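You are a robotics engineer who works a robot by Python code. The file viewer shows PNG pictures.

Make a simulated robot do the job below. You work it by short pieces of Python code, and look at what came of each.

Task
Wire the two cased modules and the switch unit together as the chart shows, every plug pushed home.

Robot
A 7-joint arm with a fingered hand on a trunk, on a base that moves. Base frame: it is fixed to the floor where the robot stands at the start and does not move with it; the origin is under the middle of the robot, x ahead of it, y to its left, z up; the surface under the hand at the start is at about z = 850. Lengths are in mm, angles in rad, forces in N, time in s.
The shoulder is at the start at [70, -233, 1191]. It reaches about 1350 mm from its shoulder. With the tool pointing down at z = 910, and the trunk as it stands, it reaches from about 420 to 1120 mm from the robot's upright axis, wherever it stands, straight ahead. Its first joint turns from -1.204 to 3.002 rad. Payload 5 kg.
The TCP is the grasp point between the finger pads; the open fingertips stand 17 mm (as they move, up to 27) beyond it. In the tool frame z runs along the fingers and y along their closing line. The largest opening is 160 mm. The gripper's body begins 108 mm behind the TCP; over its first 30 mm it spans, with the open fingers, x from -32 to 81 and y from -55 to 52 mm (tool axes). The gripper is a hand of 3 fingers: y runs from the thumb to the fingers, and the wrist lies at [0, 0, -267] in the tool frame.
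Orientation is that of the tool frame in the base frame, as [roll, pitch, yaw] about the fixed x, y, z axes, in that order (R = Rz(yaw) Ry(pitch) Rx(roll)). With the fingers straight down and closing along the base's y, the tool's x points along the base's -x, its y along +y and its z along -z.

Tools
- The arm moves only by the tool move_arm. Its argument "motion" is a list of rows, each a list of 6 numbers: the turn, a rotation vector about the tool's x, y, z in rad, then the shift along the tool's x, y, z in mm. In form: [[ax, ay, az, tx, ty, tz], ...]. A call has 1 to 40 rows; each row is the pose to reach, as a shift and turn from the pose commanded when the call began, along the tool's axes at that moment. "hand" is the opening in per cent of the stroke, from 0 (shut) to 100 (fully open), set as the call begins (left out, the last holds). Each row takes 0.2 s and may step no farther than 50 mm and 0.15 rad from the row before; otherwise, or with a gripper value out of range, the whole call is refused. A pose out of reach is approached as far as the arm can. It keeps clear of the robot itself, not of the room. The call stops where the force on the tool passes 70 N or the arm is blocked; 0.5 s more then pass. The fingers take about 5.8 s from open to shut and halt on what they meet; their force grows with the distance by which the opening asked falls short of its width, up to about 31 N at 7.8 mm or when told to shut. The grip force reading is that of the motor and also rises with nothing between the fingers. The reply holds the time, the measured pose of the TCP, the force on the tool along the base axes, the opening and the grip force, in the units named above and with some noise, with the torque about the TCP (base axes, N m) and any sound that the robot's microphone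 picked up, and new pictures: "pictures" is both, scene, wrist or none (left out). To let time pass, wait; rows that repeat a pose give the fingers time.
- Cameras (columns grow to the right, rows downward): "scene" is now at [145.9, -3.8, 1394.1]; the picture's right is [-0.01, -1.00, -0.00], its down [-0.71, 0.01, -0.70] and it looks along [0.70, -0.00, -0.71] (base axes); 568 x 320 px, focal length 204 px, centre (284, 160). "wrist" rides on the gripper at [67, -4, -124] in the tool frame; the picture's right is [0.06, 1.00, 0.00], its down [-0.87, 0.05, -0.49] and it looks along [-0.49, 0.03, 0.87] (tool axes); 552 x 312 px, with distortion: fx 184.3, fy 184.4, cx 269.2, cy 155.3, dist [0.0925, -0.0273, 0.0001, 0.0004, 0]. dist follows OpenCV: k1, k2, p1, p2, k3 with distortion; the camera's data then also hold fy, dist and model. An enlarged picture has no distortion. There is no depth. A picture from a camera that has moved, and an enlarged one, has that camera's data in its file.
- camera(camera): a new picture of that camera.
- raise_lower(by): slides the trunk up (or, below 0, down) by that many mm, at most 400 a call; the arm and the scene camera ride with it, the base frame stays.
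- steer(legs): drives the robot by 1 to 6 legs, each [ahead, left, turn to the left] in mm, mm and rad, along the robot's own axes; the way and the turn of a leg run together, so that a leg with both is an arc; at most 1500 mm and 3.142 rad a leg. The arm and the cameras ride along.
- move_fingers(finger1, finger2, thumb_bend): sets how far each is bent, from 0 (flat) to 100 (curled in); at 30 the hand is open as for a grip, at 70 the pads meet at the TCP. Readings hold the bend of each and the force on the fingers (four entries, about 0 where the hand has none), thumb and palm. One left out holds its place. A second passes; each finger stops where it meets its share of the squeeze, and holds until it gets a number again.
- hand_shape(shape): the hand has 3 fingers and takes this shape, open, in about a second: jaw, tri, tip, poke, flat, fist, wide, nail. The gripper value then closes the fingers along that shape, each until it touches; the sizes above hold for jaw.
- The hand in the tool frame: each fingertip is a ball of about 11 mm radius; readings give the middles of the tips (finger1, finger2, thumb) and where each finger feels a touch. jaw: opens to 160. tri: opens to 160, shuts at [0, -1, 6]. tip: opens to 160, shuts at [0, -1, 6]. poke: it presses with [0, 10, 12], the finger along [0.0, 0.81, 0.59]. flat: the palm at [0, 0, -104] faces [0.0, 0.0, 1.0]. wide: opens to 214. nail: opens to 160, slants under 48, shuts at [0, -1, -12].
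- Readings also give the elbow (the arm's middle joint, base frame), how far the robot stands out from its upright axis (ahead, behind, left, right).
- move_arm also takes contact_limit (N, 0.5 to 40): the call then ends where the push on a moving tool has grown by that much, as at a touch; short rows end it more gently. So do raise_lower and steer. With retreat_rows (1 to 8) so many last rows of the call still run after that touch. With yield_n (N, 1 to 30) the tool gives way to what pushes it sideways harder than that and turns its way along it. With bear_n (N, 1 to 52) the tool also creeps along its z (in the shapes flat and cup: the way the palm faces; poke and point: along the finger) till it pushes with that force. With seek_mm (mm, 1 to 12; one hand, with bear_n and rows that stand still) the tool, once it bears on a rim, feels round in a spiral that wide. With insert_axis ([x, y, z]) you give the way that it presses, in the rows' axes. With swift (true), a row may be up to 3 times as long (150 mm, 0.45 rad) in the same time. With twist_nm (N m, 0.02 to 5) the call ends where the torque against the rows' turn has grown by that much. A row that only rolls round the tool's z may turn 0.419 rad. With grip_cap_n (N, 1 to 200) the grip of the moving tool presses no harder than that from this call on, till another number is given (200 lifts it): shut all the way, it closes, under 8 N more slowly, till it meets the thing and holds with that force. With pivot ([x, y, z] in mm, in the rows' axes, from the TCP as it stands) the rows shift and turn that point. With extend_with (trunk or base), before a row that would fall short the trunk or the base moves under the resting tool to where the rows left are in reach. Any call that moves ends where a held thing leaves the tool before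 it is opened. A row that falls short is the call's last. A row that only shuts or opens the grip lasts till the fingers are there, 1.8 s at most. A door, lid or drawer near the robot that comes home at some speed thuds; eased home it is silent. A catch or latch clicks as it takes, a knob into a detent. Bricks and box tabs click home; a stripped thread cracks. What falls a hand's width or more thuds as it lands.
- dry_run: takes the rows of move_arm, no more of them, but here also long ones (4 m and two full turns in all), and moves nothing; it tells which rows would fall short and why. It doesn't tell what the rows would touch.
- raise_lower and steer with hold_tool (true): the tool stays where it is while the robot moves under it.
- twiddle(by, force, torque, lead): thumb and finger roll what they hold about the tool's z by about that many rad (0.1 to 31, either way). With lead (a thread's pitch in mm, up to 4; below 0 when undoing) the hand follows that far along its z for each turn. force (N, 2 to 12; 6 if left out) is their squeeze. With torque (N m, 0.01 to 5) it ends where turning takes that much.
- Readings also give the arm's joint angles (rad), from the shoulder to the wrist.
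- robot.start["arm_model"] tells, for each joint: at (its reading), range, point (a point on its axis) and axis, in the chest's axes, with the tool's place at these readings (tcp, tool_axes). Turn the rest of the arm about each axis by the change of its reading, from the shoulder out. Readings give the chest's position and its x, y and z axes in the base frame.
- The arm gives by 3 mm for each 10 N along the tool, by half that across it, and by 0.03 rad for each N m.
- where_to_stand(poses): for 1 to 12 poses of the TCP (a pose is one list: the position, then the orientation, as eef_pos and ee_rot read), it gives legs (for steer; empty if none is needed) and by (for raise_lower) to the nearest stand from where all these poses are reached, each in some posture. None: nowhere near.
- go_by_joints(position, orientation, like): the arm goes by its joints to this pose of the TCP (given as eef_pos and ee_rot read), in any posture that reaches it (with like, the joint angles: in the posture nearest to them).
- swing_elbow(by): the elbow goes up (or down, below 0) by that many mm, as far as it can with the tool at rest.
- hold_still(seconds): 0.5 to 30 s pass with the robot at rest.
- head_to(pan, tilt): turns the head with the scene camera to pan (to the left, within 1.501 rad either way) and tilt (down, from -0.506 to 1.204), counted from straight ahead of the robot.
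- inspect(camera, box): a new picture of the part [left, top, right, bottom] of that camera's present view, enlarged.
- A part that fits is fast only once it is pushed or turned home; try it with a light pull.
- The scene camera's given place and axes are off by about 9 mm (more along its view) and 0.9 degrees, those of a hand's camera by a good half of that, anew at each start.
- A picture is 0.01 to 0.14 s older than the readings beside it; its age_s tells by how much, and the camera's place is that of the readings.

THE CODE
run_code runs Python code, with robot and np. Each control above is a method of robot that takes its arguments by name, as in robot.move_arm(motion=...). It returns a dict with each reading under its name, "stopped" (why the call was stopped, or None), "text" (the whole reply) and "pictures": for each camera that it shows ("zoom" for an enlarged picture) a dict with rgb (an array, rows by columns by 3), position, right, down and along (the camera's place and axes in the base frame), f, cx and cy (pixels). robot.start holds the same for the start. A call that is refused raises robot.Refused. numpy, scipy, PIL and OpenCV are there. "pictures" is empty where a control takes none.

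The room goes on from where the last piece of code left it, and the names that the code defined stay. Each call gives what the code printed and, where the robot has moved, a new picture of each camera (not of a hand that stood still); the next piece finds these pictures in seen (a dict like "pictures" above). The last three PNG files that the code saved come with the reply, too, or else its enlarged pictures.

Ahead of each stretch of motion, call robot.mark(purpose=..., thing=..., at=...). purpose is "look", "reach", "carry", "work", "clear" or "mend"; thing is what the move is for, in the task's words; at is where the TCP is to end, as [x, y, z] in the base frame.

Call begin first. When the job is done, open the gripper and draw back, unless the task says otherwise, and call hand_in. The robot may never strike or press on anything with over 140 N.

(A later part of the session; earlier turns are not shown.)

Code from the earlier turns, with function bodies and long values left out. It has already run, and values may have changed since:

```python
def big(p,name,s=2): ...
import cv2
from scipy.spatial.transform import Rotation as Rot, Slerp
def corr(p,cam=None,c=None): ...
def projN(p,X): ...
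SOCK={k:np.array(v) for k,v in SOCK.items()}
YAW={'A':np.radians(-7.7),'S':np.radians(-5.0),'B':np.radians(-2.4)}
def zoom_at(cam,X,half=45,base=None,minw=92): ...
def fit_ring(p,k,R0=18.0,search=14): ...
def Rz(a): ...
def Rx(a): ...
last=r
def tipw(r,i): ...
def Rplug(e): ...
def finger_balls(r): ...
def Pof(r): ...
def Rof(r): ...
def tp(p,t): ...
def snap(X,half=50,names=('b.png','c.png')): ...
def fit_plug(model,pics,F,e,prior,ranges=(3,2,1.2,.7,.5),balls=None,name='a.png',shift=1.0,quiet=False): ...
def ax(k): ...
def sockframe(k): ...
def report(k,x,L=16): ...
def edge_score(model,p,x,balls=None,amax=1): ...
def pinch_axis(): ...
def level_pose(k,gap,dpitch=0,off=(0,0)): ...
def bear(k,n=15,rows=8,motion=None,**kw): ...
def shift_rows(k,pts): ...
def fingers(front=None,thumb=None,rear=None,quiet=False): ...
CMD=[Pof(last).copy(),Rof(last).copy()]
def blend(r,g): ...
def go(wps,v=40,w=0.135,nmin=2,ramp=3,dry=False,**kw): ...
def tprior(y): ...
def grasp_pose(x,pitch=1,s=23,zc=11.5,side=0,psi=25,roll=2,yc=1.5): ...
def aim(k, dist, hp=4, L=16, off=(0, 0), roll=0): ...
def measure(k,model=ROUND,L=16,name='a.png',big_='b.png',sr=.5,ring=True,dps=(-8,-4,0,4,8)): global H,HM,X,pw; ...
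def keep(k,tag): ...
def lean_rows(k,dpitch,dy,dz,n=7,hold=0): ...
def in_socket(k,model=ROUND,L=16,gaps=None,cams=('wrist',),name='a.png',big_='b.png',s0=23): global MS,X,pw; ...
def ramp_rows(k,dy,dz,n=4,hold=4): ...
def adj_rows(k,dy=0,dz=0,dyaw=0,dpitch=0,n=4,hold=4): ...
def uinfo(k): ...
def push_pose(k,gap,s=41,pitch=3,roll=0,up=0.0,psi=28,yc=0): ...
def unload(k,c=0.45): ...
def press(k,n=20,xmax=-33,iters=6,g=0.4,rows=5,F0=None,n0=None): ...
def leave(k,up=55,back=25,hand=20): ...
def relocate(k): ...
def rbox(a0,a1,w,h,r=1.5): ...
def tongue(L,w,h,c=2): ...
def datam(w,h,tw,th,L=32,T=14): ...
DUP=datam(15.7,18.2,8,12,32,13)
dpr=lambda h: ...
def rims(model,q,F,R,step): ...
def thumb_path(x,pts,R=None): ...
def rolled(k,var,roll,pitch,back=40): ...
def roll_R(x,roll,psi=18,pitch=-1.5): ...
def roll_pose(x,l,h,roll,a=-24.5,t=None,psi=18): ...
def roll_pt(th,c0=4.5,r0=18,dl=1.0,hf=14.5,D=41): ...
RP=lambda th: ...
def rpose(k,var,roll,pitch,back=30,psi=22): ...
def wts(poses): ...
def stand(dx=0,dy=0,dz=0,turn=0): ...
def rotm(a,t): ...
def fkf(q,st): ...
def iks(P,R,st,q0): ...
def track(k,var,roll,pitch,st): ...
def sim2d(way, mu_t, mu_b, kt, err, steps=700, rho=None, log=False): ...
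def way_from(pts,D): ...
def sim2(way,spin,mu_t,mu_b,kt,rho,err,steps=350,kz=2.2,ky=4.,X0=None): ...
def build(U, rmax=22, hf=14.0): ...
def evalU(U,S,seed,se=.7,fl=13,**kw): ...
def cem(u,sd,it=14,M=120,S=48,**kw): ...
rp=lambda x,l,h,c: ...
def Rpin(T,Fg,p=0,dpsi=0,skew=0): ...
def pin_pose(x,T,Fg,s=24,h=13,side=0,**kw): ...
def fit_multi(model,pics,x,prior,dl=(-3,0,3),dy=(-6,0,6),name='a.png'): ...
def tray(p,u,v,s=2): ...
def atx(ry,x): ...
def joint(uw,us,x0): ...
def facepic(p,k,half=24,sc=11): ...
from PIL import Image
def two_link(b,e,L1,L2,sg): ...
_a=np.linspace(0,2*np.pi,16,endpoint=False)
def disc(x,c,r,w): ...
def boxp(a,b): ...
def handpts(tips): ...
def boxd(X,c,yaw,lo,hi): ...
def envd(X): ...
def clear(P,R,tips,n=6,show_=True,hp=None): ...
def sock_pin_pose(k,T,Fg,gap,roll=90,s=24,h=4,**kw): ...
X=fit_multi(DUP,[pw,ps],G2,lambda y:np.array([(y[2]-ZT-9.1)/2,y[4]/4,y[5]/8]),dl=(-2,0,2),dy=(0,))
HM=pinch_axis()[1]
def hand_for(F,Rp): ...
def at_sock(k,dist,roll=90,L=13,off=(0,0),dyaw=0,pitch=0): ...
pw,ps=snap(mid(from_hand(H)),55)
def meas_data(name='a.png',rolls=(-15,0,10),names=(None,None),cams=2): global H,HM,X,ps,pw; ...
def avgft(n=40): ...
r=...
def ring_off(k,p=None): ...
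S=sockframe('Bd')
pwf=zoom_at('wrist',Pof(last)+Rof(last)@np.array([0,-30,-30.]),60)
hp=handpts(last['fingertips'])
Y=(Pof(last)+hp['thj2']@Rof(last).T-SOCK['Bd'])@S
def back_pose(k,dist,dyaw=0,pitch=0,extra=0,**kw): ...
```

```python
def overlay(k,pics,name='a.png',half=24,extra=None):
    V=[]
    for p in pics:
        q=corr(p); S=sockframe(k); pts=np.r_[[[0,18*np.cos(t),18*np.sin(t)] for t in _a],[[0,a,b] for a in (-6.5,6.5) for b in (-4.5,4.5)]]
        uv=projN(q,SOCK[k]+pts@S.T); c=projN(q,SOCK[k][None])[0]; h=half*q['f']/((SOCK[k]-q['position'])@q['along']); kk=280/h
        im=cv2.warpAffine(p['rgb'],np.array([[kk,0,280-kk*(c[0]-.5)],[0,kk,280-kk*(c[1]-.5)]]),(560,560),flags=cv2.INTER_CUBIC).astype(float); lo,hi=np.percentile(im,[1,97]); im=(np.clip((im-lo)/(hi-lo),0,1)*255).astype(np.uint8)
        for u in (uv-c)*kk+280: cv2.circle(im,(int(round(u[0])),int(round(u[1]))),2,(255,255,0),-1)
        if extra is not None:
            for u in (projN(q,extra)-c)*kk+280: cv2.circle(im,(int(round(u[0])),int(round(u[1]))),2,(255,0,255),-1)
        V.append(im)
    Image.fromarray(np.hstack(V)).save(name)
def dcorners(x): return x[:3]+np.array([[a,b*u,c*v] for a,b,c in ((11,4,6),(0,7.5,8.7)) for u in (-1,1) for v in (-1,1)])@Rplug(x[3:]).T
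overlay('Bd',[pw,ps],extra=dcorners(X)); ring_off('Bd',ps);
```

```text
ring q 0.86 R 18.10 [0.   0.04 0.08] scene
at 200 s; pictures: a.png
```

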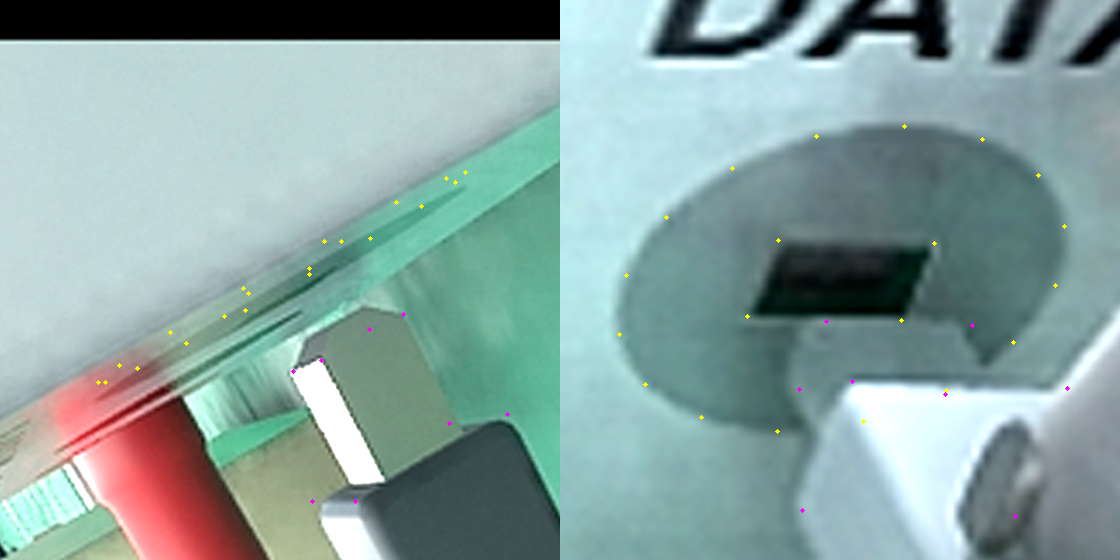

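```python
CMD[:]=[Pof(last).copy(),Rof(last).copy()]
DO=np.array([-1.1,-0.8,0.35])
dpose=lambda k,d,dy=-6,pt=5,o=(0,0):at_sock(k,d-DO[0],off=(DO[1]+o[0]-d*np.tan(np.radians(dy))*0.6,DO[2]+o[1]-d*np.tan(np.radians(pt))*0.6),dyaw=dy,pitch=pt)
r=go([dpose('Bd',2)],v=3,w=0.05,ramp=1)
meas_data(names=('b.png',None),rolls=(-3,3)); report('Bd',X,13); overlay('Bd',[pw,ps],extra=dcorners(X),name='c.png'); clear(Pof(r),Rof(r),r['fingertips'],3);
```

```text
t 201.4 P [ 751.26 -322.62  919.94] ypr [152.49 -21.52 -67.44] F [-1.6, 0.2, 0.3] T [0.02, 0.02, -0.03] stop None
   gf 7.5 bend [60.0, 52.0, 75.0] ff [7.5, 0.0, 0.0, 0.0, 7.3, 0.0] tips [[15.2, 28.7, 7.7], [-14.8, 47.1, 6.1], [-0.5, 0.9, -4.0]]
   q [1.395, 1.297, -1.883, 1.471, -0.192, 0.949, -1.752] chest z 1322.9 {'touch': [[12.4, 22.8, 5.1], None, [4.0, 8.7, 1.1]], "joints allow a turn about the tool's z of": [5.411, -1.571]}
   miss cam [-0.06  0.1   1.06] eef [-0.32  0.52  0.52] rot [0.19 0.22 0.34]
plug F [ 775.81 -323.31  904.94] ypr [-8.04  4.7  90.78] sd [0.12 0.62 0.16 0.41 0.29 0.71] shift [-1.23 -0.71] cost 6.2
score 2.63 tips in plug [array([-24. , -16. ,   7.8]), array([-59. , -17.4,   4.5]), array([-24.6,  18. ,   6.2])]
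  tip [-3.21  0.38  0.96] face [-16.11   1.58  -0.11] dyaw -5.3 pitch 4.7 roll 90.8
    [(12.4, 'thj2', 'B'), (15.1, 'f1j1', 'bench'), (15.9, 'f2j1', 'bench')]
at 201 s; pictures: scene, wrist, b.png, a.png, c.png
```

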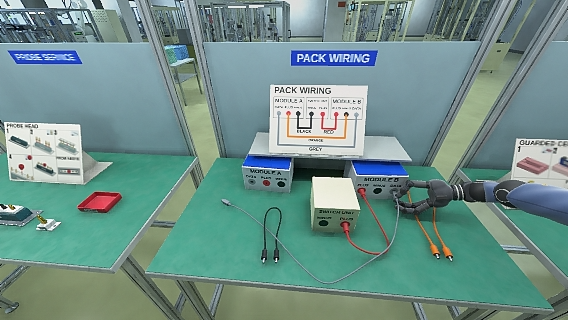

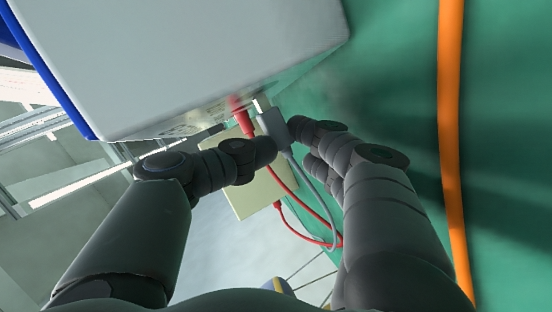

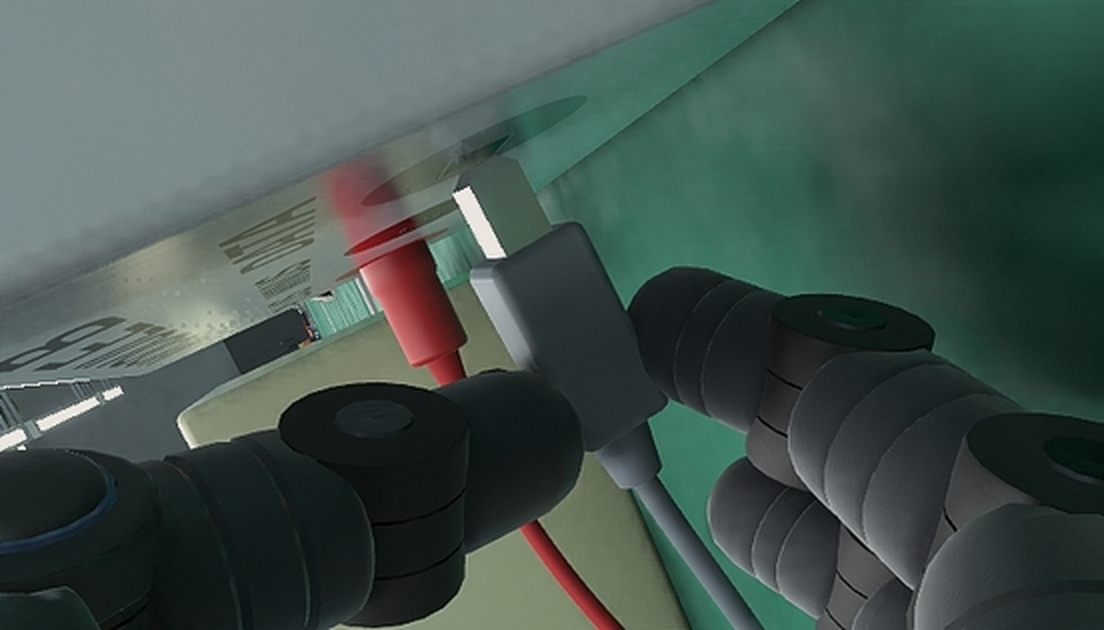

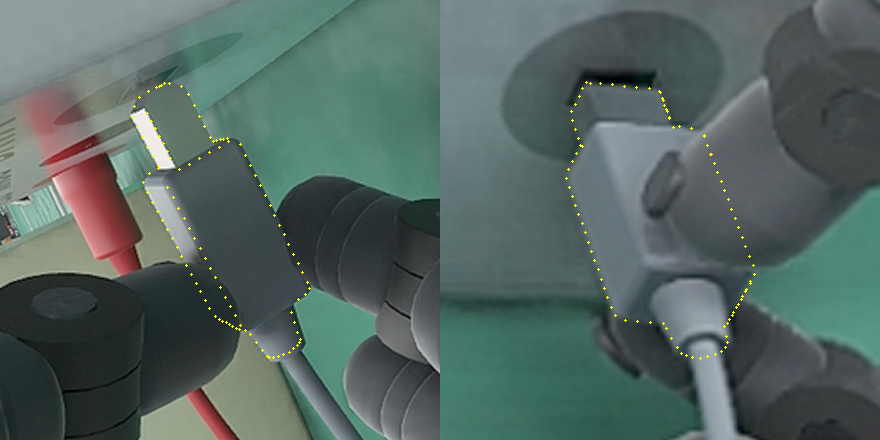

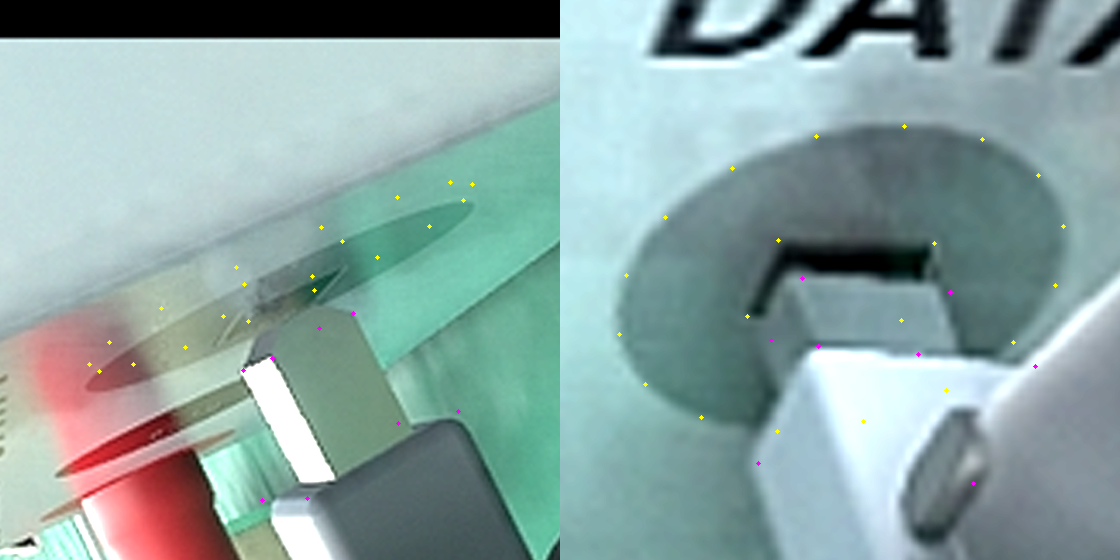

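```python
CMD[:]=[Pof(last).copy(),Rof(last).copy()]
robot.mark(purpose='work',thing='grey plug into the data socket of module B',at=[float(v) for v in CMD[0]+ax('Bd')*10])
r=go([(CMD[0]+S@np.array([11,-0.7,0.2]),CMD[1])],v=2,ramp=1,contact_limit=6)
print(S.T@np.array(r['force']))
meas_data(names=('b.png',None),rolls=(-3,3)); report('Bd',X,13); overlay('Bd',[pw,ps],extra=dcorners(X),name='c.png'); clear(Pof(r),Rof(r),r['fingertips'],3);
```

```text
t 203.1 P [ 758.21 -322.59  918.94] ypr [152.41 -21.45 -67.28] F [-0.6, -0.3, 0.6] T [-0.02, 0.03, -0.03] stop stopped in row 6: the force on the tool changed by as much as was asked; the commanded pose now lies on the row's line, as far along as the tool got
   gf 7.6 bend [60.0, 52.0, 75.0] ff [7.3, 0.1, 0.0, 0.1, 7.5, 0.0] tips [[15.2, 28.7, 7.7], [-14.8, 47.1, 6.1], [-0.5, 0.9, -4.0]]
   q [1.393, 1.286, -1.878, 1.454, -0.194, 0.955, -1.749] chest z 1322.9 {'touch': [[11.6, 23.3, 4.8], None, [3.7, 8.7, 1.2]], "joints allow a turn about the tool's z of": [5.411, -1.571], 'stopped in row 6': "the force on the tool changed by as much as was asked; the commanded pose now lies on the row's line, as far along as the tool got"}
   miss cam [-4.01  1.26 -1.2 ] eef [-4.41  1.05 -0.44] rot [-0.17  0.01 -0.02]
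[-0.59 -0.33  0.6 ]
plug F [ 782.49 -324.09  903.88] ypr [-8.72  4.75 90.06] sd [0.13 0.62 0.17 0.44 0.32 0.72] shift [-0.24 -1.4 ] cost 8.3
score 2.71 tips in plug [array([-23.7, -16. ,   7.1]), array([-58.8, -17.3,   4.2]), array([-24.3,  18. ,   5.9])]
  tip [ 3.48 -0.23 -0.09] face [-9.41  1.13 -1.17] dyaw -6.0 pitch 4.8 roll 90.1
    [(5.5, 'thj2', 'B'), (9.9, 'thprox', 'B'), (14.2, 'f1j1', 'bench')]
at 203 s; pictures: scene, wrist, b.png, a.png, c.png
```

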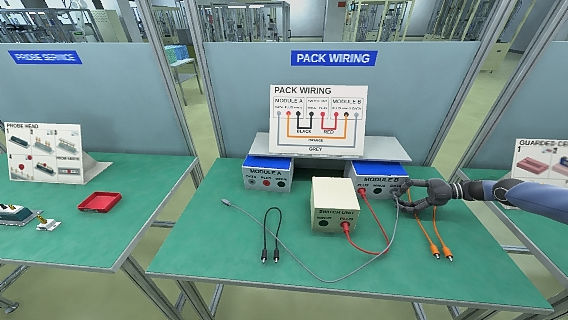

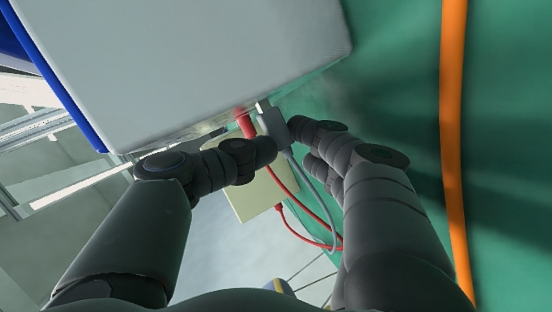

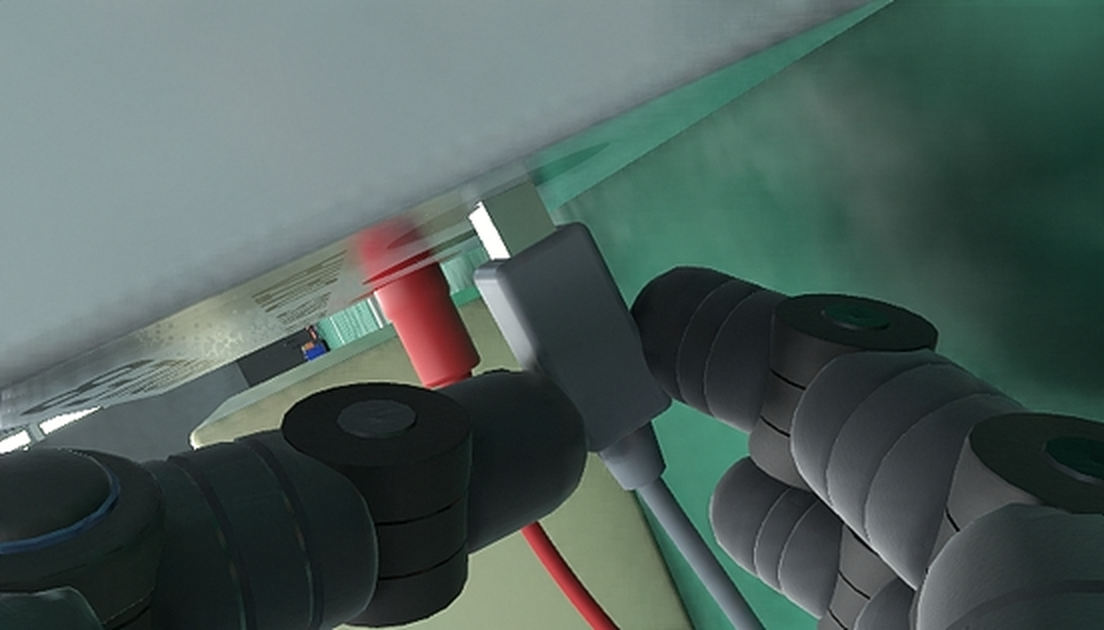

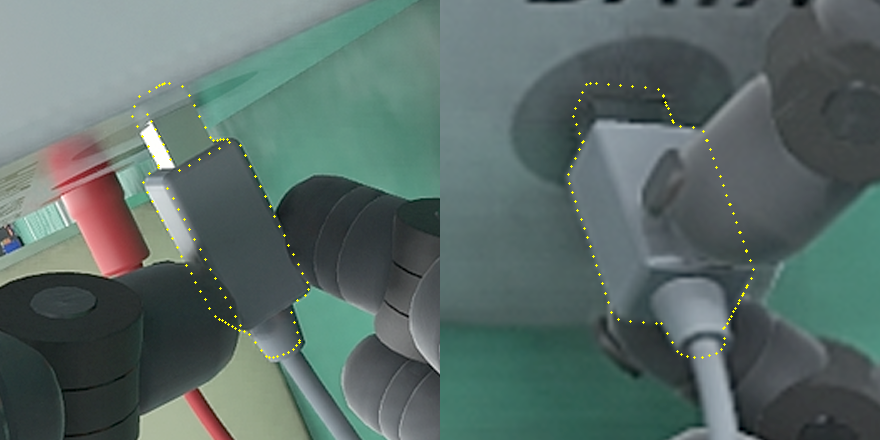

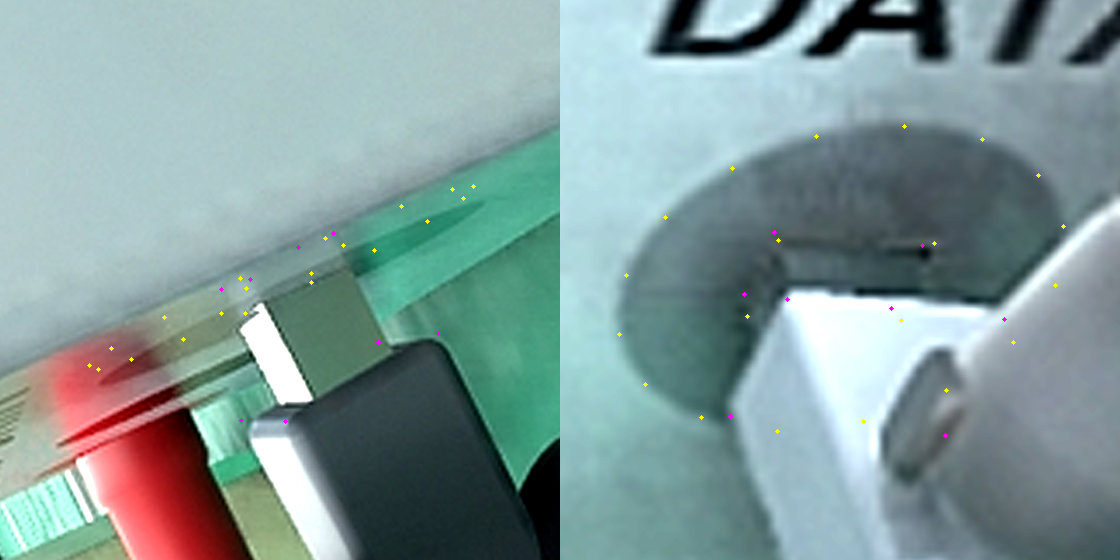

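```python
CMD[:]=[Pof(last).copy(),Rof(last).copy()]
r=go([(CMD[0]+S@np.array([5.5,0,0.8]),CMD[1])],v=1.6,ramp=1)
print(S.T@np.array(r['force']))
meas_data(names=('b.png',None),rolls=(-3,3),name=None); report('Bd',X,13); overlay('Bd',[pw,ps],extra=dcorners(X),name='c.png'); clear(Pof(r),Rof(r),r['fingertips'],3);
```

```text
t 204.3 P [ 760.58 -323.05  919.66] ypr [152.41 -21.56 -67.32] F [-6.6, 0.5, 0.7] T [0.01, 0.14, -0.03] stop None
   gf 8.2 bend [60.0, 52.0, 75.0] ff [7.2, 0.1, 0.1, 0.1, 8.5, 0.1] tips [[15.2, 28.7, 7.7], [-14.8, 47.1, 6.1], [-0.5, 0.9, -4.0]]
   q [1.393, 1.281, -1.876, 1.449, -0.195, 0.958, -1.745] chest z 1322.6 {'touch': [[12.1, 23.2, 4.8], None, [4.9, 8.9, 1.8]], "joints allow a turn about the tool's z of": [5.411, -1.571]}
   miss cam [-3.12 -0.2  -0.08] eef [-3.6   0.85  1.36] rot [ 0.08  0.08 -0.  ]
[-6.62  0.19  0.7 ]
plug F [ 784.13 -324.93  904.06] ypr [-9.6   4.27 90.71] sd [0.14 0.65 0.18 0.45 0.35 0.73] shift [-0.72 -1.04] cost 7.7
score 2.76 tips in plug [array([-22.8, -15.6,   7.1]), array([-58. , -17.2,   4.8]), array([-23.7,  18.3,   5.6])]
  tip [ 5.15 -1.19 -0.02] face [-7.72  0.36 -0.99] dyaw -6.9 pitch 4.3 roll 90.7
    [(3.0, 'thj2', 'B'), (7.5, 'thprox', 'B'), (13.2, 'thj1', 'B')]
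at 204 s; pictures: scene, wrist, b.png, c.png
```

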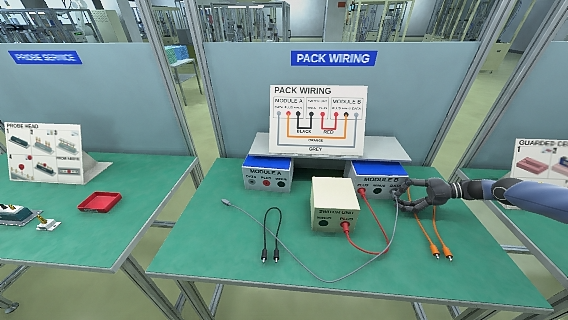

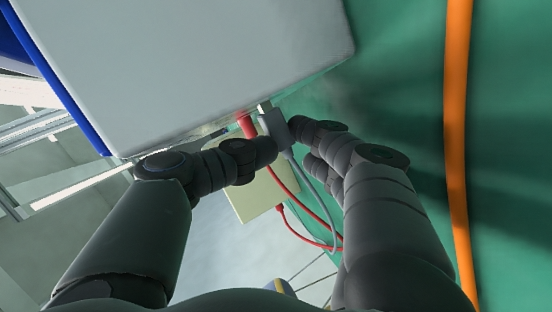

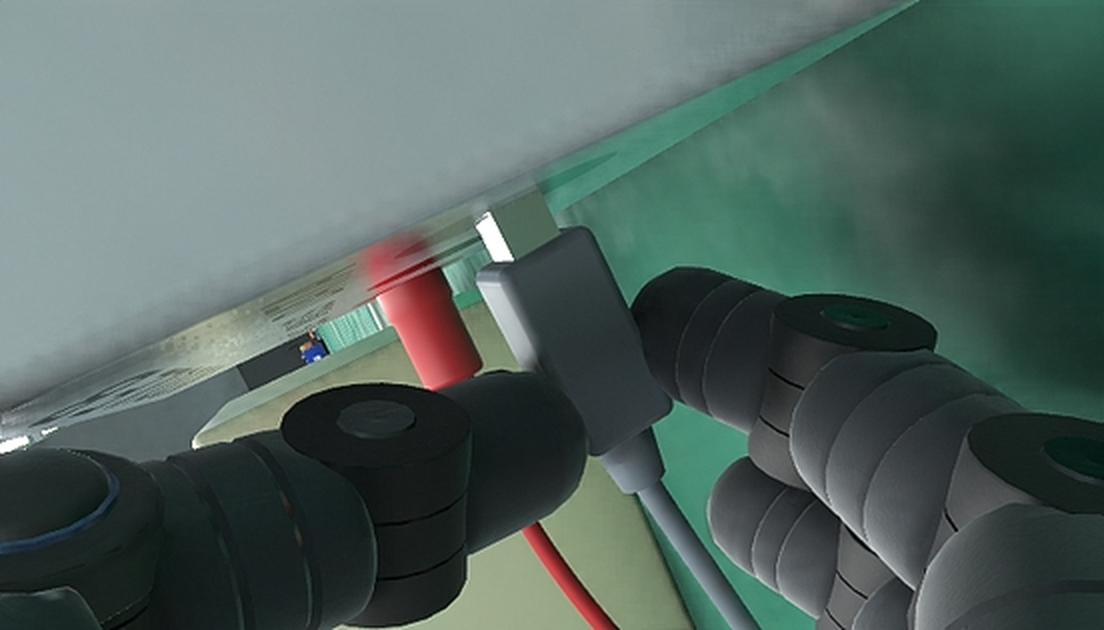

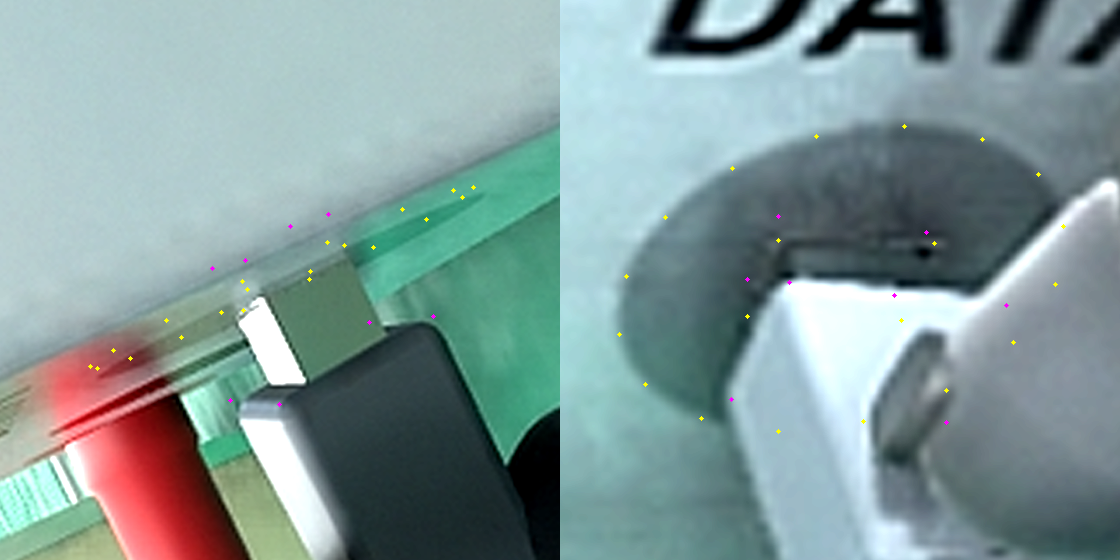

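```python
unload('Bd')
r=fingers(front=58.5,thumb=73.5)
pw,ps=snap(SOCK['Bd']-ax('Bd')*22,50)
X=fit_plug(DUP,[pw,ps],X[:3],X[3:],lambda y:np.r_[(y[:3]-X[:3])/3,(y[3:]-X[3:])/10],ranges=(4,3,2,1.2,.7,.5),balls=finger_balls(last),name=None); report('Bd',X,13)
print([(S.T@(tipw(last,i)-SOCK['Bd'])).round(1) for i in range(3)])
```

```text
unloaded [-1.7, 0.1, -0.2]
t 206.6 P [ 759.78 -322.8   920.9 ] ypr [152.36 -21.44 -67.43] F [1.2, -0.6, -0.2] T [-0.02, -0.01, -0.02] stop None
   gf 0.0 bend [58.0, 52.0, 73.0] ff [0.0, 0.0, 0.0, 0.0, 0.0, 0.1] tips [[15.2, 35.3, 7.2], [-14.8, 47.1, 6.1], [0.8, -4.8, 2.1]]
   q [1.391, 1.285, -1.876, 1.454, -0.194, 0.955, -1.749] chest z 1322.5 {'mean force': [-0.39, 0.14, 0.12]}
plug F [ 784.51 -324.53  905.49] ypr [-10.02   3.96  90.76] sd [0.12 0.6  0.17 0.49 0.28 0.7 ] shift [-0.67  0.1 ] cost 8.2
  tip [ 5.5  -0.87  1.34] face [-7.36  0.78  0.45] dyaw -7.3 pitch 4.0 roll 90.8
[array([-33.9,  -5.4, -22.6]), array([-65.1,   2.9, -21.4]), array([-28.7,   3.9,  18.9])]
at 207 s; pictures: scene, wrist, b.png, c.png
```

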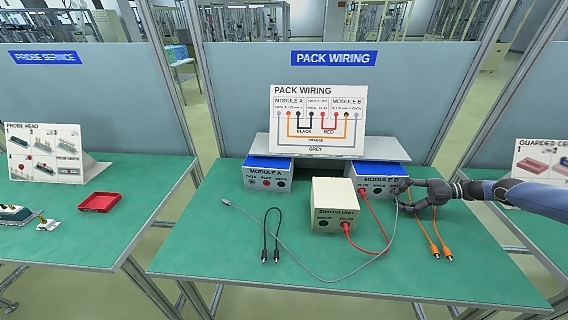

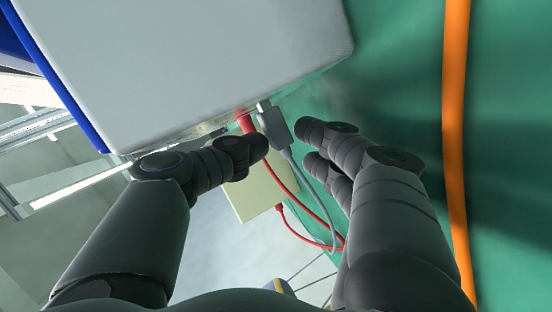

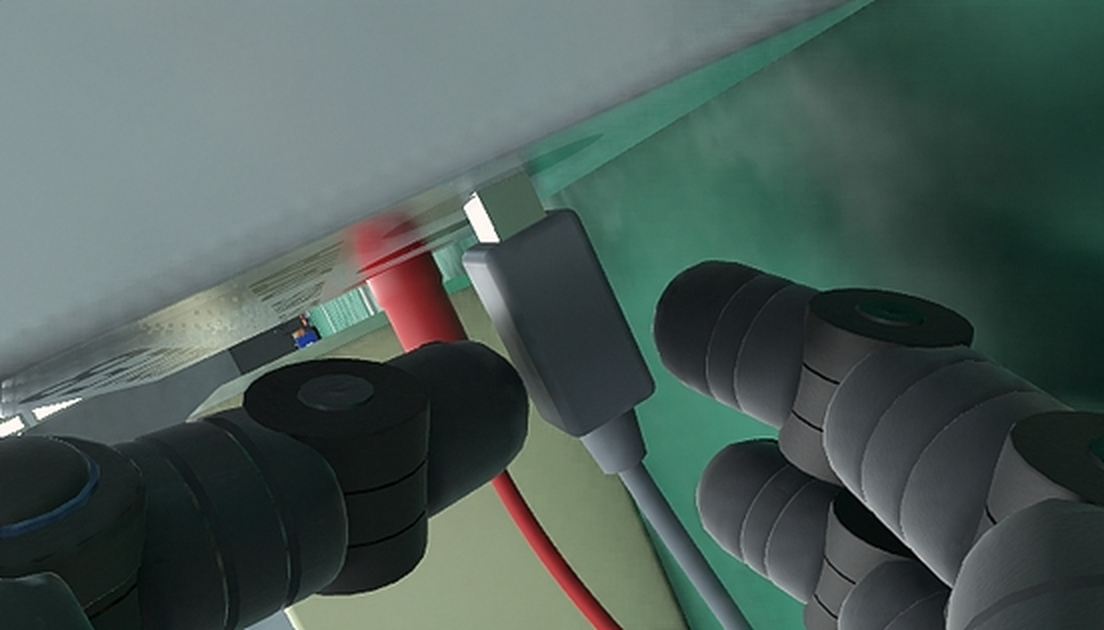

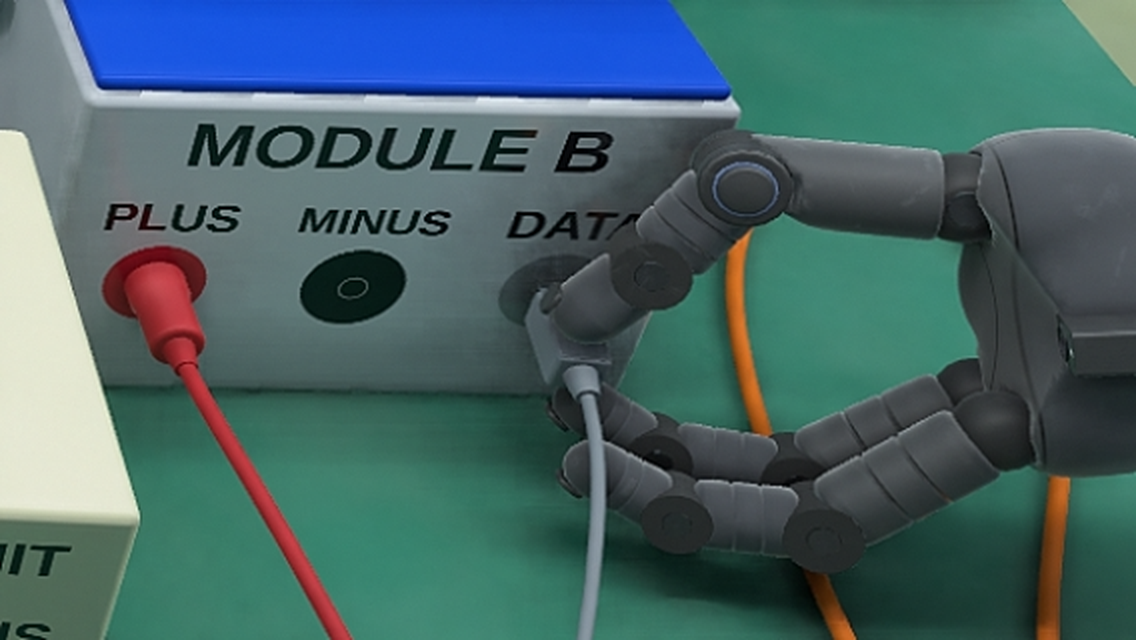

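```python
Tq,Fq=[0,1,-3],[15,21.5,6]
def behind_pose(k,x,T,Fg,s=43,roll=90,**kw):
    R=sockframe(k)@Rx(roll)@Rpin(T,Fg,**kw); return x[:3]-Rplug(x[3:])[:,0]*s-R@((np.array(T,float)+Fg)/2),R
P,R=behind_pose('Bd',X,Tq,Fq,s=44,roll=86,p=26,dpsi=3)
clear(P,R,last['fingertips']); clear(P,R,[Fq,last['fingertips'][1],Tq]); clear(P+S@np.array([11,-5,2]),R,[Fq,last['fingertips'][1],Tq])
for tips in (last['fingertips'],[Fq,Tq]): print([(S.T@(P+R@np.array(t)-SOCK['Bd'])).round(1) for t in tips])
print(S.T@(X[:3]-Rplug(X[3:])[:,0]*32-SOCK['Bd']),np.degrees(Rot.from_matrix(R@Rof(last).T).as_rotvec()))
print(go([(P,R)],dry=True))
```

```text
[(8.7, 'f1j1', 'bench'), (13.5, 'f1j2', 'bench'), (16.0, 'f1prox', 'bench'), (17.2, 'f2j1', 'bench'), (17.5, 'f1tip', 'bench'), (19.5, 'f1nail', 'bench')]
    [(16.6, 'f1j1', 'bench'), (17.2, 'f2j1', 'bench'), (18.4, 'f1j2', 'bench'), (20.9, 'f1prox', 'bench'), (22.0, 'thj2', 'B'), (22.8, 'f2tip', 'bench')]
    [(11.0, 'thj2', 'B'), (15.2, 'thprox', 'B'), (18.6, 'f1j1', 'bench'), (19.2, 'f2j1', 'bench'), (20.3, 'thj1', 'B'), (20.4, 'f1j2', 'bench')]
[array([-58.1,   5.2, -27.4]), array([-85.7,  21. , -22.1]), array([-45.3,  11.6,  13. ])]
[array([-50.3,   5.1, -16. ]), array([-51.5,   7.6,  10.8])]
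[-39.03   4.83  -1.77] [  1.2    7.63 -14.47]
5 every row is in reach
True
at 207 s; pictures: scene, wrist
```

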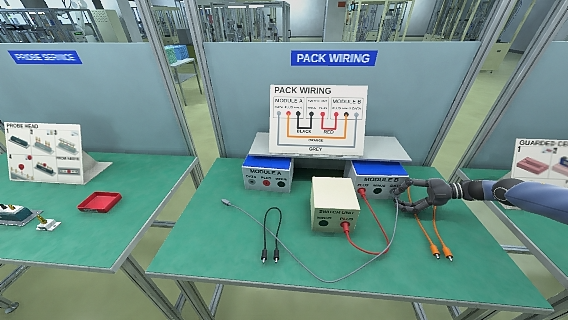

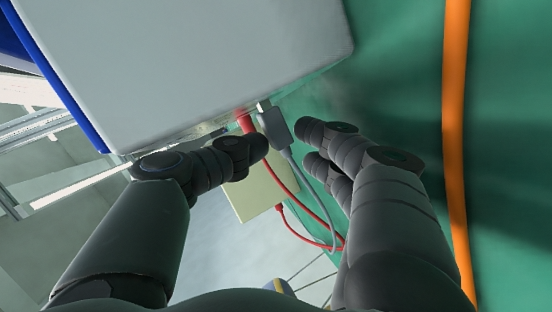

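```python
P,R=behind_pose('Bd',X,Tq,Fq,s=47,roll=88,p=16,dpsi=4); P=P+S@np.array([0,-1.5,1.5])
clear(P+S@np.array([14,-4,0]),R,[Fq,last['fingertips'][1],Tq])
robot.mark(purpose='work',thing='grey plug: push it home from behind',at=[float(v) for v in P+ax('Bd')*14])
CMD[:]=[Pof(last).copy(),Rof(last).copy()]
r=go([(CMD[0]+S@np.array([-16,1,0]),CMD[1]),(P,R)],v=9,w=0.08,ramp=1)
r=fingers(front=64.8,thumb=77)
pw,ps=snap(SOCK['Bd']-ax('Bd')*28,50)
X=fit_plug(DUP,[pw,ps],X[:3],X[3:],lambda y:np.r_[(y[:3]-X[:3])/3,(y[3:]-X[3:])/10],ranges=(3,2,1.2,.7,.5),balls=finger_balls(last),name=None); report('Bd',X,13)
print([(S.T@(tipw(last,i)-SOCK['Bd'])).round(1) for i in range(3)],S.T@(X[:3]-Rplug(X[3:])[:,0]*32-SOCK['Bd']))
```

```text
[(5.8, 'thj2', 'B'), (10.6, 'thprox', 'B'), (17.2, 'f1j1', 'bench'), (17.8, 'f1j2', 'bench'), (17.8, 'f2j1', 'bench'), (18.5, 'thj1', 'B')]
t 208.1 P [ 738.4  -314.64  916.22] ypr [146.88 -28.6  -64.97] F [0.7, 0.5, 0.1] T [-0.04, 0.0, 0.01] stop None
   gf 0.0 bend [58.0, 52.0, 73.0] ff [0.1, 0.0, 0.0, 0.0, 0.1, 0.0] tips [[15.0, 34.1, 5.4], [-14.8, 47.1, 6.1], [0.8, -4.8, 2.1]]
   q [1.363, 1.33, -1.843, 1.532, -0.208, 0.883, -1.616] chest z 1322.5 {"joints allow a turn about the tool's z of": [4.887, -1.571]}
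   miss cam [-0.56 -0.26 -0.65] eef [-1.86 -0.13 -1.47] rot [-0.5  -0.09 -0.06]
t 208.9 P [ 738.47 -314.85  916.08] ypr [146.9  -28.57 -64.97] F [-1.2, -0.4, 0.4] T [0.02, 0.0, 0.03] stop None
   gf 0.2 bend [64.0, 52.0, 77.0] ff [0.0, 0.0, 0.0, 0.1, 0.1, 0.0] tips [[15.3, 22.4, 5.6], [-14.8, 47.1, 6.1], [0.4, 2.1, -3.3]]
   q [1.363, 1.33, -1.845, 1.532, -0.208, 0.883, -1.618] chest z 1322.5 {'mean force': [-0.17, -0.25, -0.06]}
plug F [ 784.59 -324.48  904.8 ] ypr [-10.34   3.32  89.82] sd [0.17 0.57 0.13 0.5  0.26 0.63] shift [-0.79 -0.03] cost 11.0
  tip [ 5.58 -0.89  0.5 ] face [-7.28  0.84 -0.25] dyaw -7.6 pitch 3.3 roll 89.8
[array([-53.8,   3.2, -16.2]), array([-91. ,  13.4, -21.6]), array([-55.7,   4.9,  10.4])] [-38.95   5.07  -2.1 ]
at 209 s; pictures: scene, wrist, b.png, c.png
```

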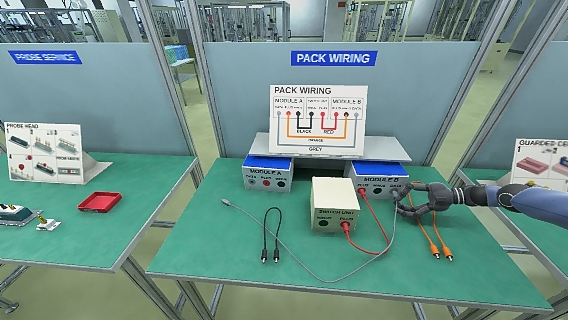

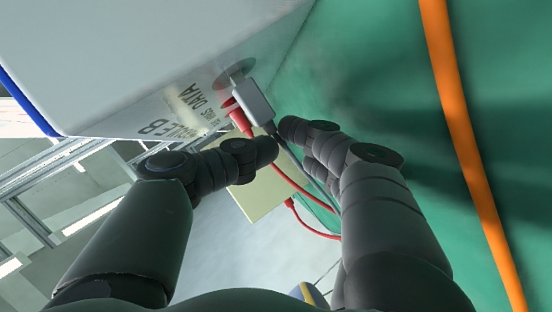

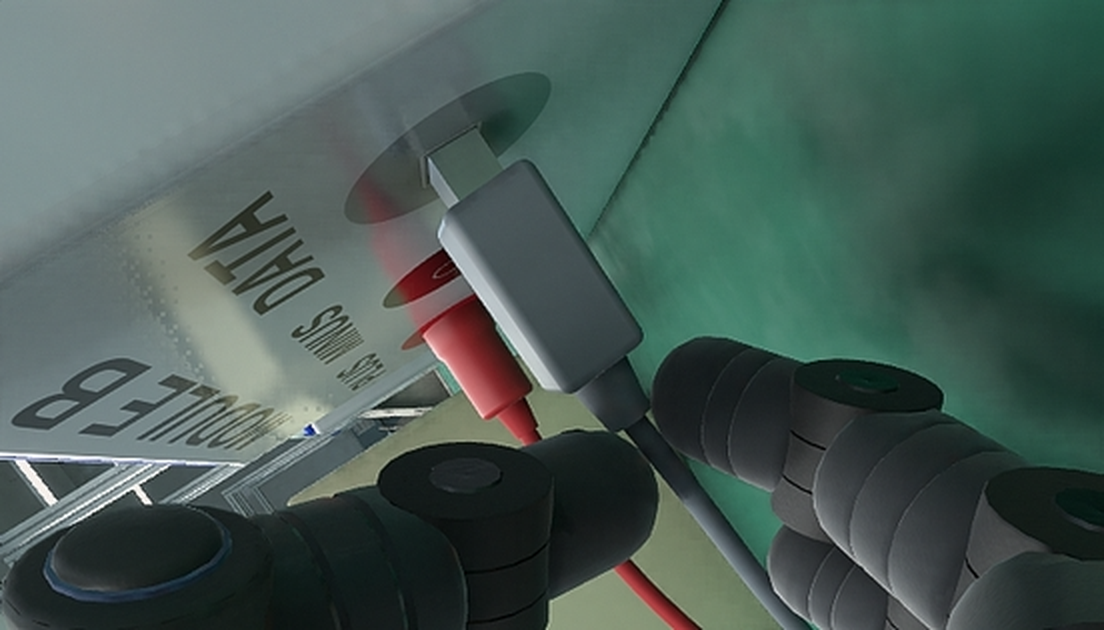

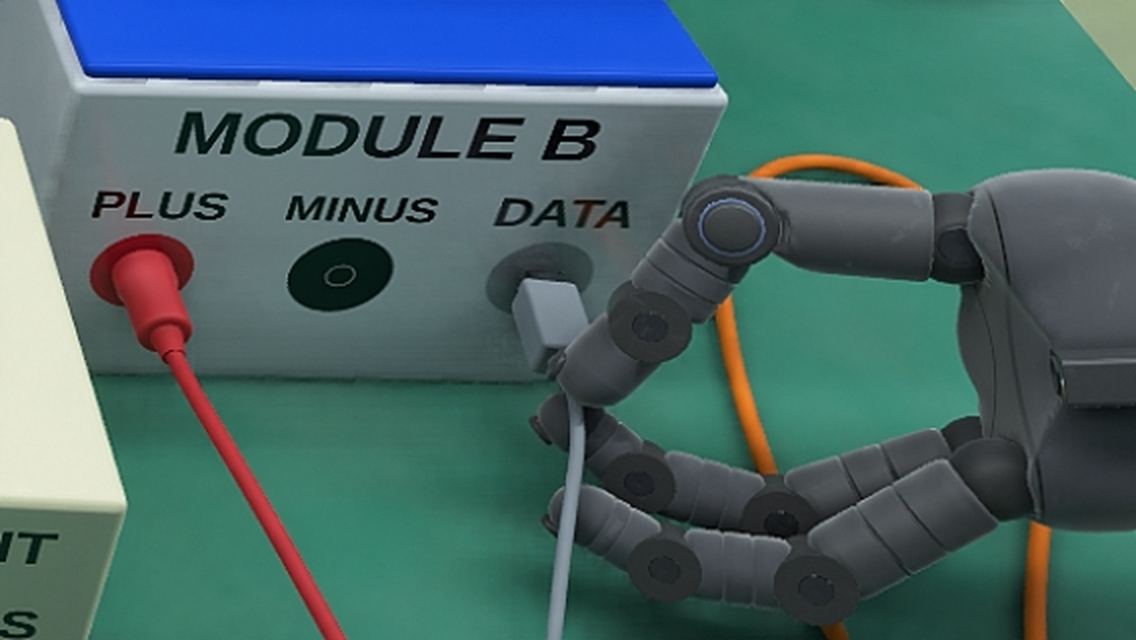

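```python
CMD[:]=[Pof(last).copy(),Rof(last).copy()]; P0=CMD[0].copy()
r=go([(P0+S@np.array([8.5,0.3,1.3]),CMD[1]),(P0+S@np.array([13,-3.3,2.3]),CMD[1])],v=3.5,ramp=1)
print(S.T@np.array(r['force']))
ok=press('Bd',20,xmax=-38,iters=4); print(ok)
pw,ps=snap(SOCK['Bd']-ax('Bd')*24,50)
X=fit_plug(DUP,[pw,ps],SOCK['Bd']-ax('Bd')*3,[-4,1,90],lambda y:np.r_[(y[:3]-SOCK['Bd'])/5,(y[3:]-[-3,0,90])/10],ranges=(4,3,2,1.2,.7,.5),balls=finger_balls(last),name=None); report('Bd',X,13)
```

```text
t 210.2 P [ 745.52 -317.67  917.6 ] ypr [147.06 -28.88 -64.83] F [-18.3, 4.5, 3.1] T [0.06, 0.11, 0.11] stop None
   gf 11.4 bend [64.0, 52.0, 74.0] ff [3.0, 0.1, 0.0, 0.0, 19.1, 0.0] tips [[14.5, 23.4, 5.8], [-14.8, 47.1, 6.1], [-0.4, 1.5, -0.8]]
   q [1.365, 1.312, -1.84, 1.501, -0.218, 0.904, -1.614] chest z 1322.2 {'touch': [[14.6, 14.9, 6.3], None, [6.7, 1.6, 9.3]], "joints allow a turn about the tool's z of": [5.236, -1.745]}
   miss cam [-5.78  1.09 -0.78] eef [-6.7   1.66  0.12] rot [0.07 0.33 0.23]
[-18.49   3.63   3.1 ]
0 211.7 d [1.45 1.24] F [-18.14   0.65   4.22] pinch [-47.84   0.65  -1.66] D 27.7 gf 14.4 None None
1 212.9 d [0.26 1.5 ] F [-21.33  -0.86   0.99] pinch [-47.26   2.02  -0.7 ] D 26.2 gf 14.0 None None
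2 214.1 d [-0.35  0.4 ] F [-21.03  -0.11   0.9 ] pinch [-46.65   1.9    0.27] D 27.6 gf 15.0 None None
3 215.3 d [-0.04  0.36] F [-19.58  -0.08  -0.05] pinch [-46.47   2.21   1.57] D 27.6 gf 12.3 None None
False
plug F [ 784.38 -324.6   904.8 ] ypr [-9.97 -1.27 88.92] sd [0.23 0.78 0.17 0.59 0.31 0.57] shift [-1.09 -1.67] cost 11.6
  tip [ 5.4  -0.94 -0.54] face [-7.49  0.7  -0.25] dyaw -7.3 pitch -1.3 roll 88.9
at 215 s; pictures: scene, wrist, b.png, c.png
```

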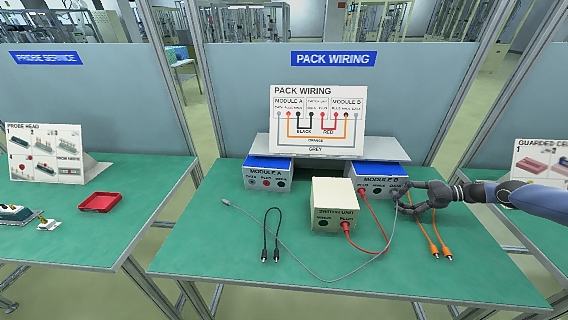

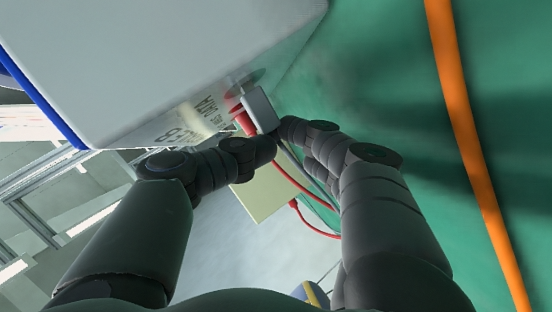

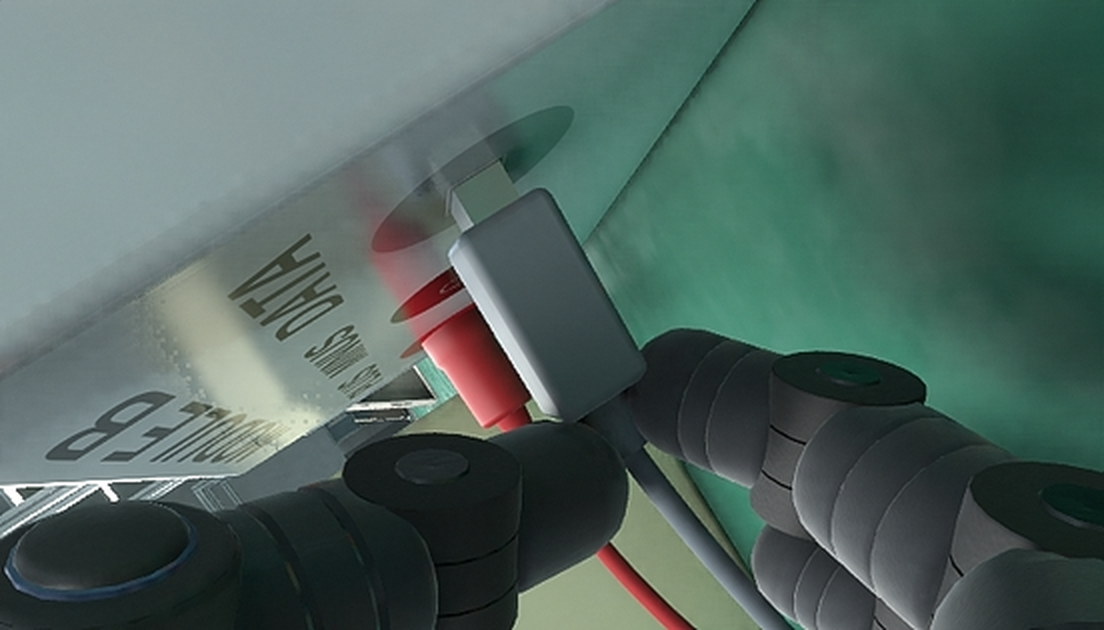

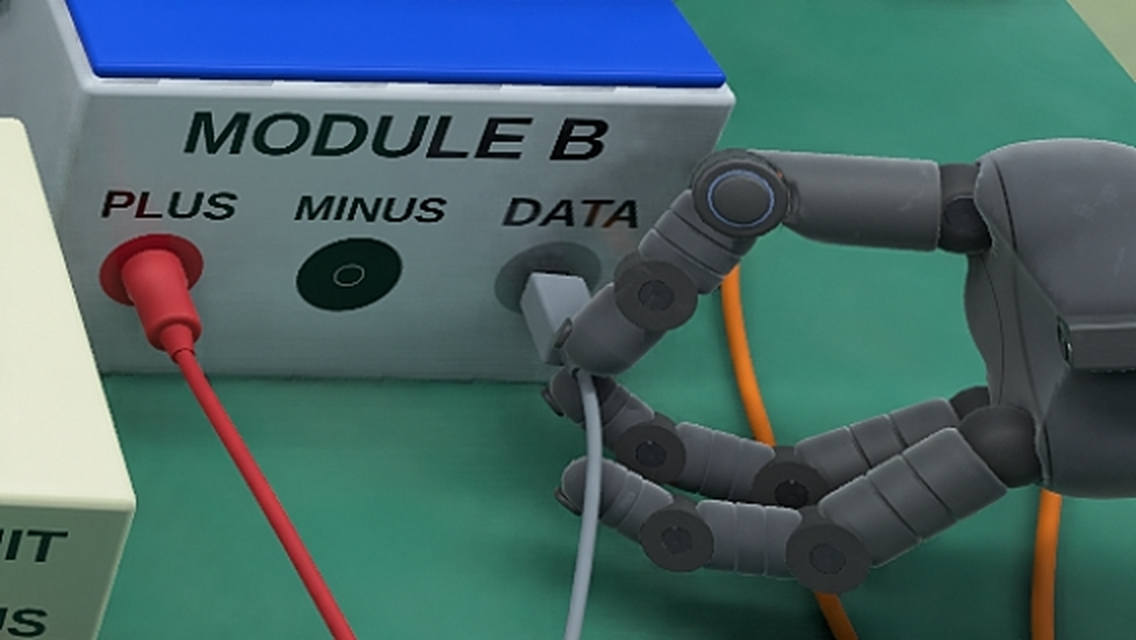

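```python
print(last.get('touch'),last['fingertips'],last['finger forces'])
def dfit(k,name=None,names=('b.png','c.png'),roll=90):
    global X,pw,ps
    pw,ps=snap(SOCK[k]-ax(k)*24,50,names); S=sockframe(k); B=finger_balls(last); y0=np.degrees(YAW[k[0]]); best=None
    def pr(v):
        a=Rplug(v[3:])[:,0]; t=((SOCK[k]-v[:3])@ax(k))/(a@ax(k)); mm=S.T@(v[:3]+a*t-SOCK[k]); return np.r_[mm[1:]/1.2,(v[3]-y0)/8,v[4]/6,(v[5]-roll)/4]
    for g in (1.5,4.5,7.5):
        for dy in (-5,0,5):
            x=fit_plug(DUP,[pw,ps],SOCK[k]-ax(k)*g,[y0+dy,0,roll],pr,ranges=(2,1.2,.7,.5),balls=B,name=None,quiet=True); s=edge_score(DUP,pw,x,B)+edge_score(DUP,ps,x,B)
            if best is None or s>best[0]: best=(s,x)
    X=fit_plug(DUP,[pw,ps],best[1][:3],best[1][3:],pr,ranges=(1.2,.7,.5),balls=B,name=name); report(k,X,13)
    print('  tips',[(S.T@(tipw(last,i)-SOCK[k])).round(1) for i in range(3)],'rear',(S.T@(X[:3]-Rplug(X[3:])[:,0]*32-SOCK[k])).round(1),'F',S.T@np.array(last.get('mean force',last['force'])))
    if last.get('touch'): print('  touch',[None if t is None else (S.T@(Pof(last)+Rof(last)@np.array(t)-SOCK[k])).round(1) for t in last['touch']])
r=bear('Bd',11,motion=ramp_rows('Bd',-7,-0.8,n=4,hold=2)); dfit('Bd')
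```

```text
[[17.0, 13.8, 6.1], None, [7.5, 1.2, 8.5]] [[15.1, 22.1, 6.1], [-14.8, 47.1, 6.1], [0.3, 0.2, -1.7]] [7.9, 0.0, 0.0, 0.1, 16.9, 0.0]
t 217.4 P [ 745.29 -324.51  920.84] ypr [146.97 -28.89 -64.96] F [-8.2, 2.0, 0.7] T [0.05, 0.09, 0.03] stop stopped in row 6: the held thing left the tool; the commanded pose is now the measured one
   gf 4.3 bend [64.0, 52.0, 78.0] ff [1.8, 0.0, 0.0, 0.0, 7.2, 0.1] tips [[15.1, 22.1, 6.1], [-14.8, 47.1, 6.1], [-0.4, -1.1, 0.7]]
   q [1.365, 1.319, -1.834, 1.499, -0.227, 0.911, -1.618] chest z 1322.3 {'mean force': [-4.55, 1.49, 1.04], 'touch': [[19.1, 13.7, 5.4], None, [7.7, -1.1, 11.7]], "joints allow a turn about the tool's z of": [5.236, -1.571], 'stopped in row 6': 'the held thing left the tool; the commanded pose is now the measured one'}
   moved [ 0.43 -6.07  1.51]
plug F [ 788.27 -325.46  905.42] ypr [-6.84 -2.17 88.96] sd [0.15 0.57 0.13 0.54 0.29 0.58] shift [-0.32  0.27] cost 9.9
  tip [ 9.39 -0.91 -0.12] face [-3.56  0.02  0.37] dyaw -4.1 pitch -2.2 roll 89.0
  tips [array([-46.5,  -5.5, -11.3]), array([-83.9,   4.1, -16.7]), array([-46. ,  -0.1,  16.6])] rear [-35.5   2.3   1.6] F [-4.62  1.27  1.04]
  touch [array([-38.7,  -6.7,  -6.3]), None, array([-36.8,   6.1,   8.6])]
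at 218 s; pictures: scene, wrist, b.png, c.png
```

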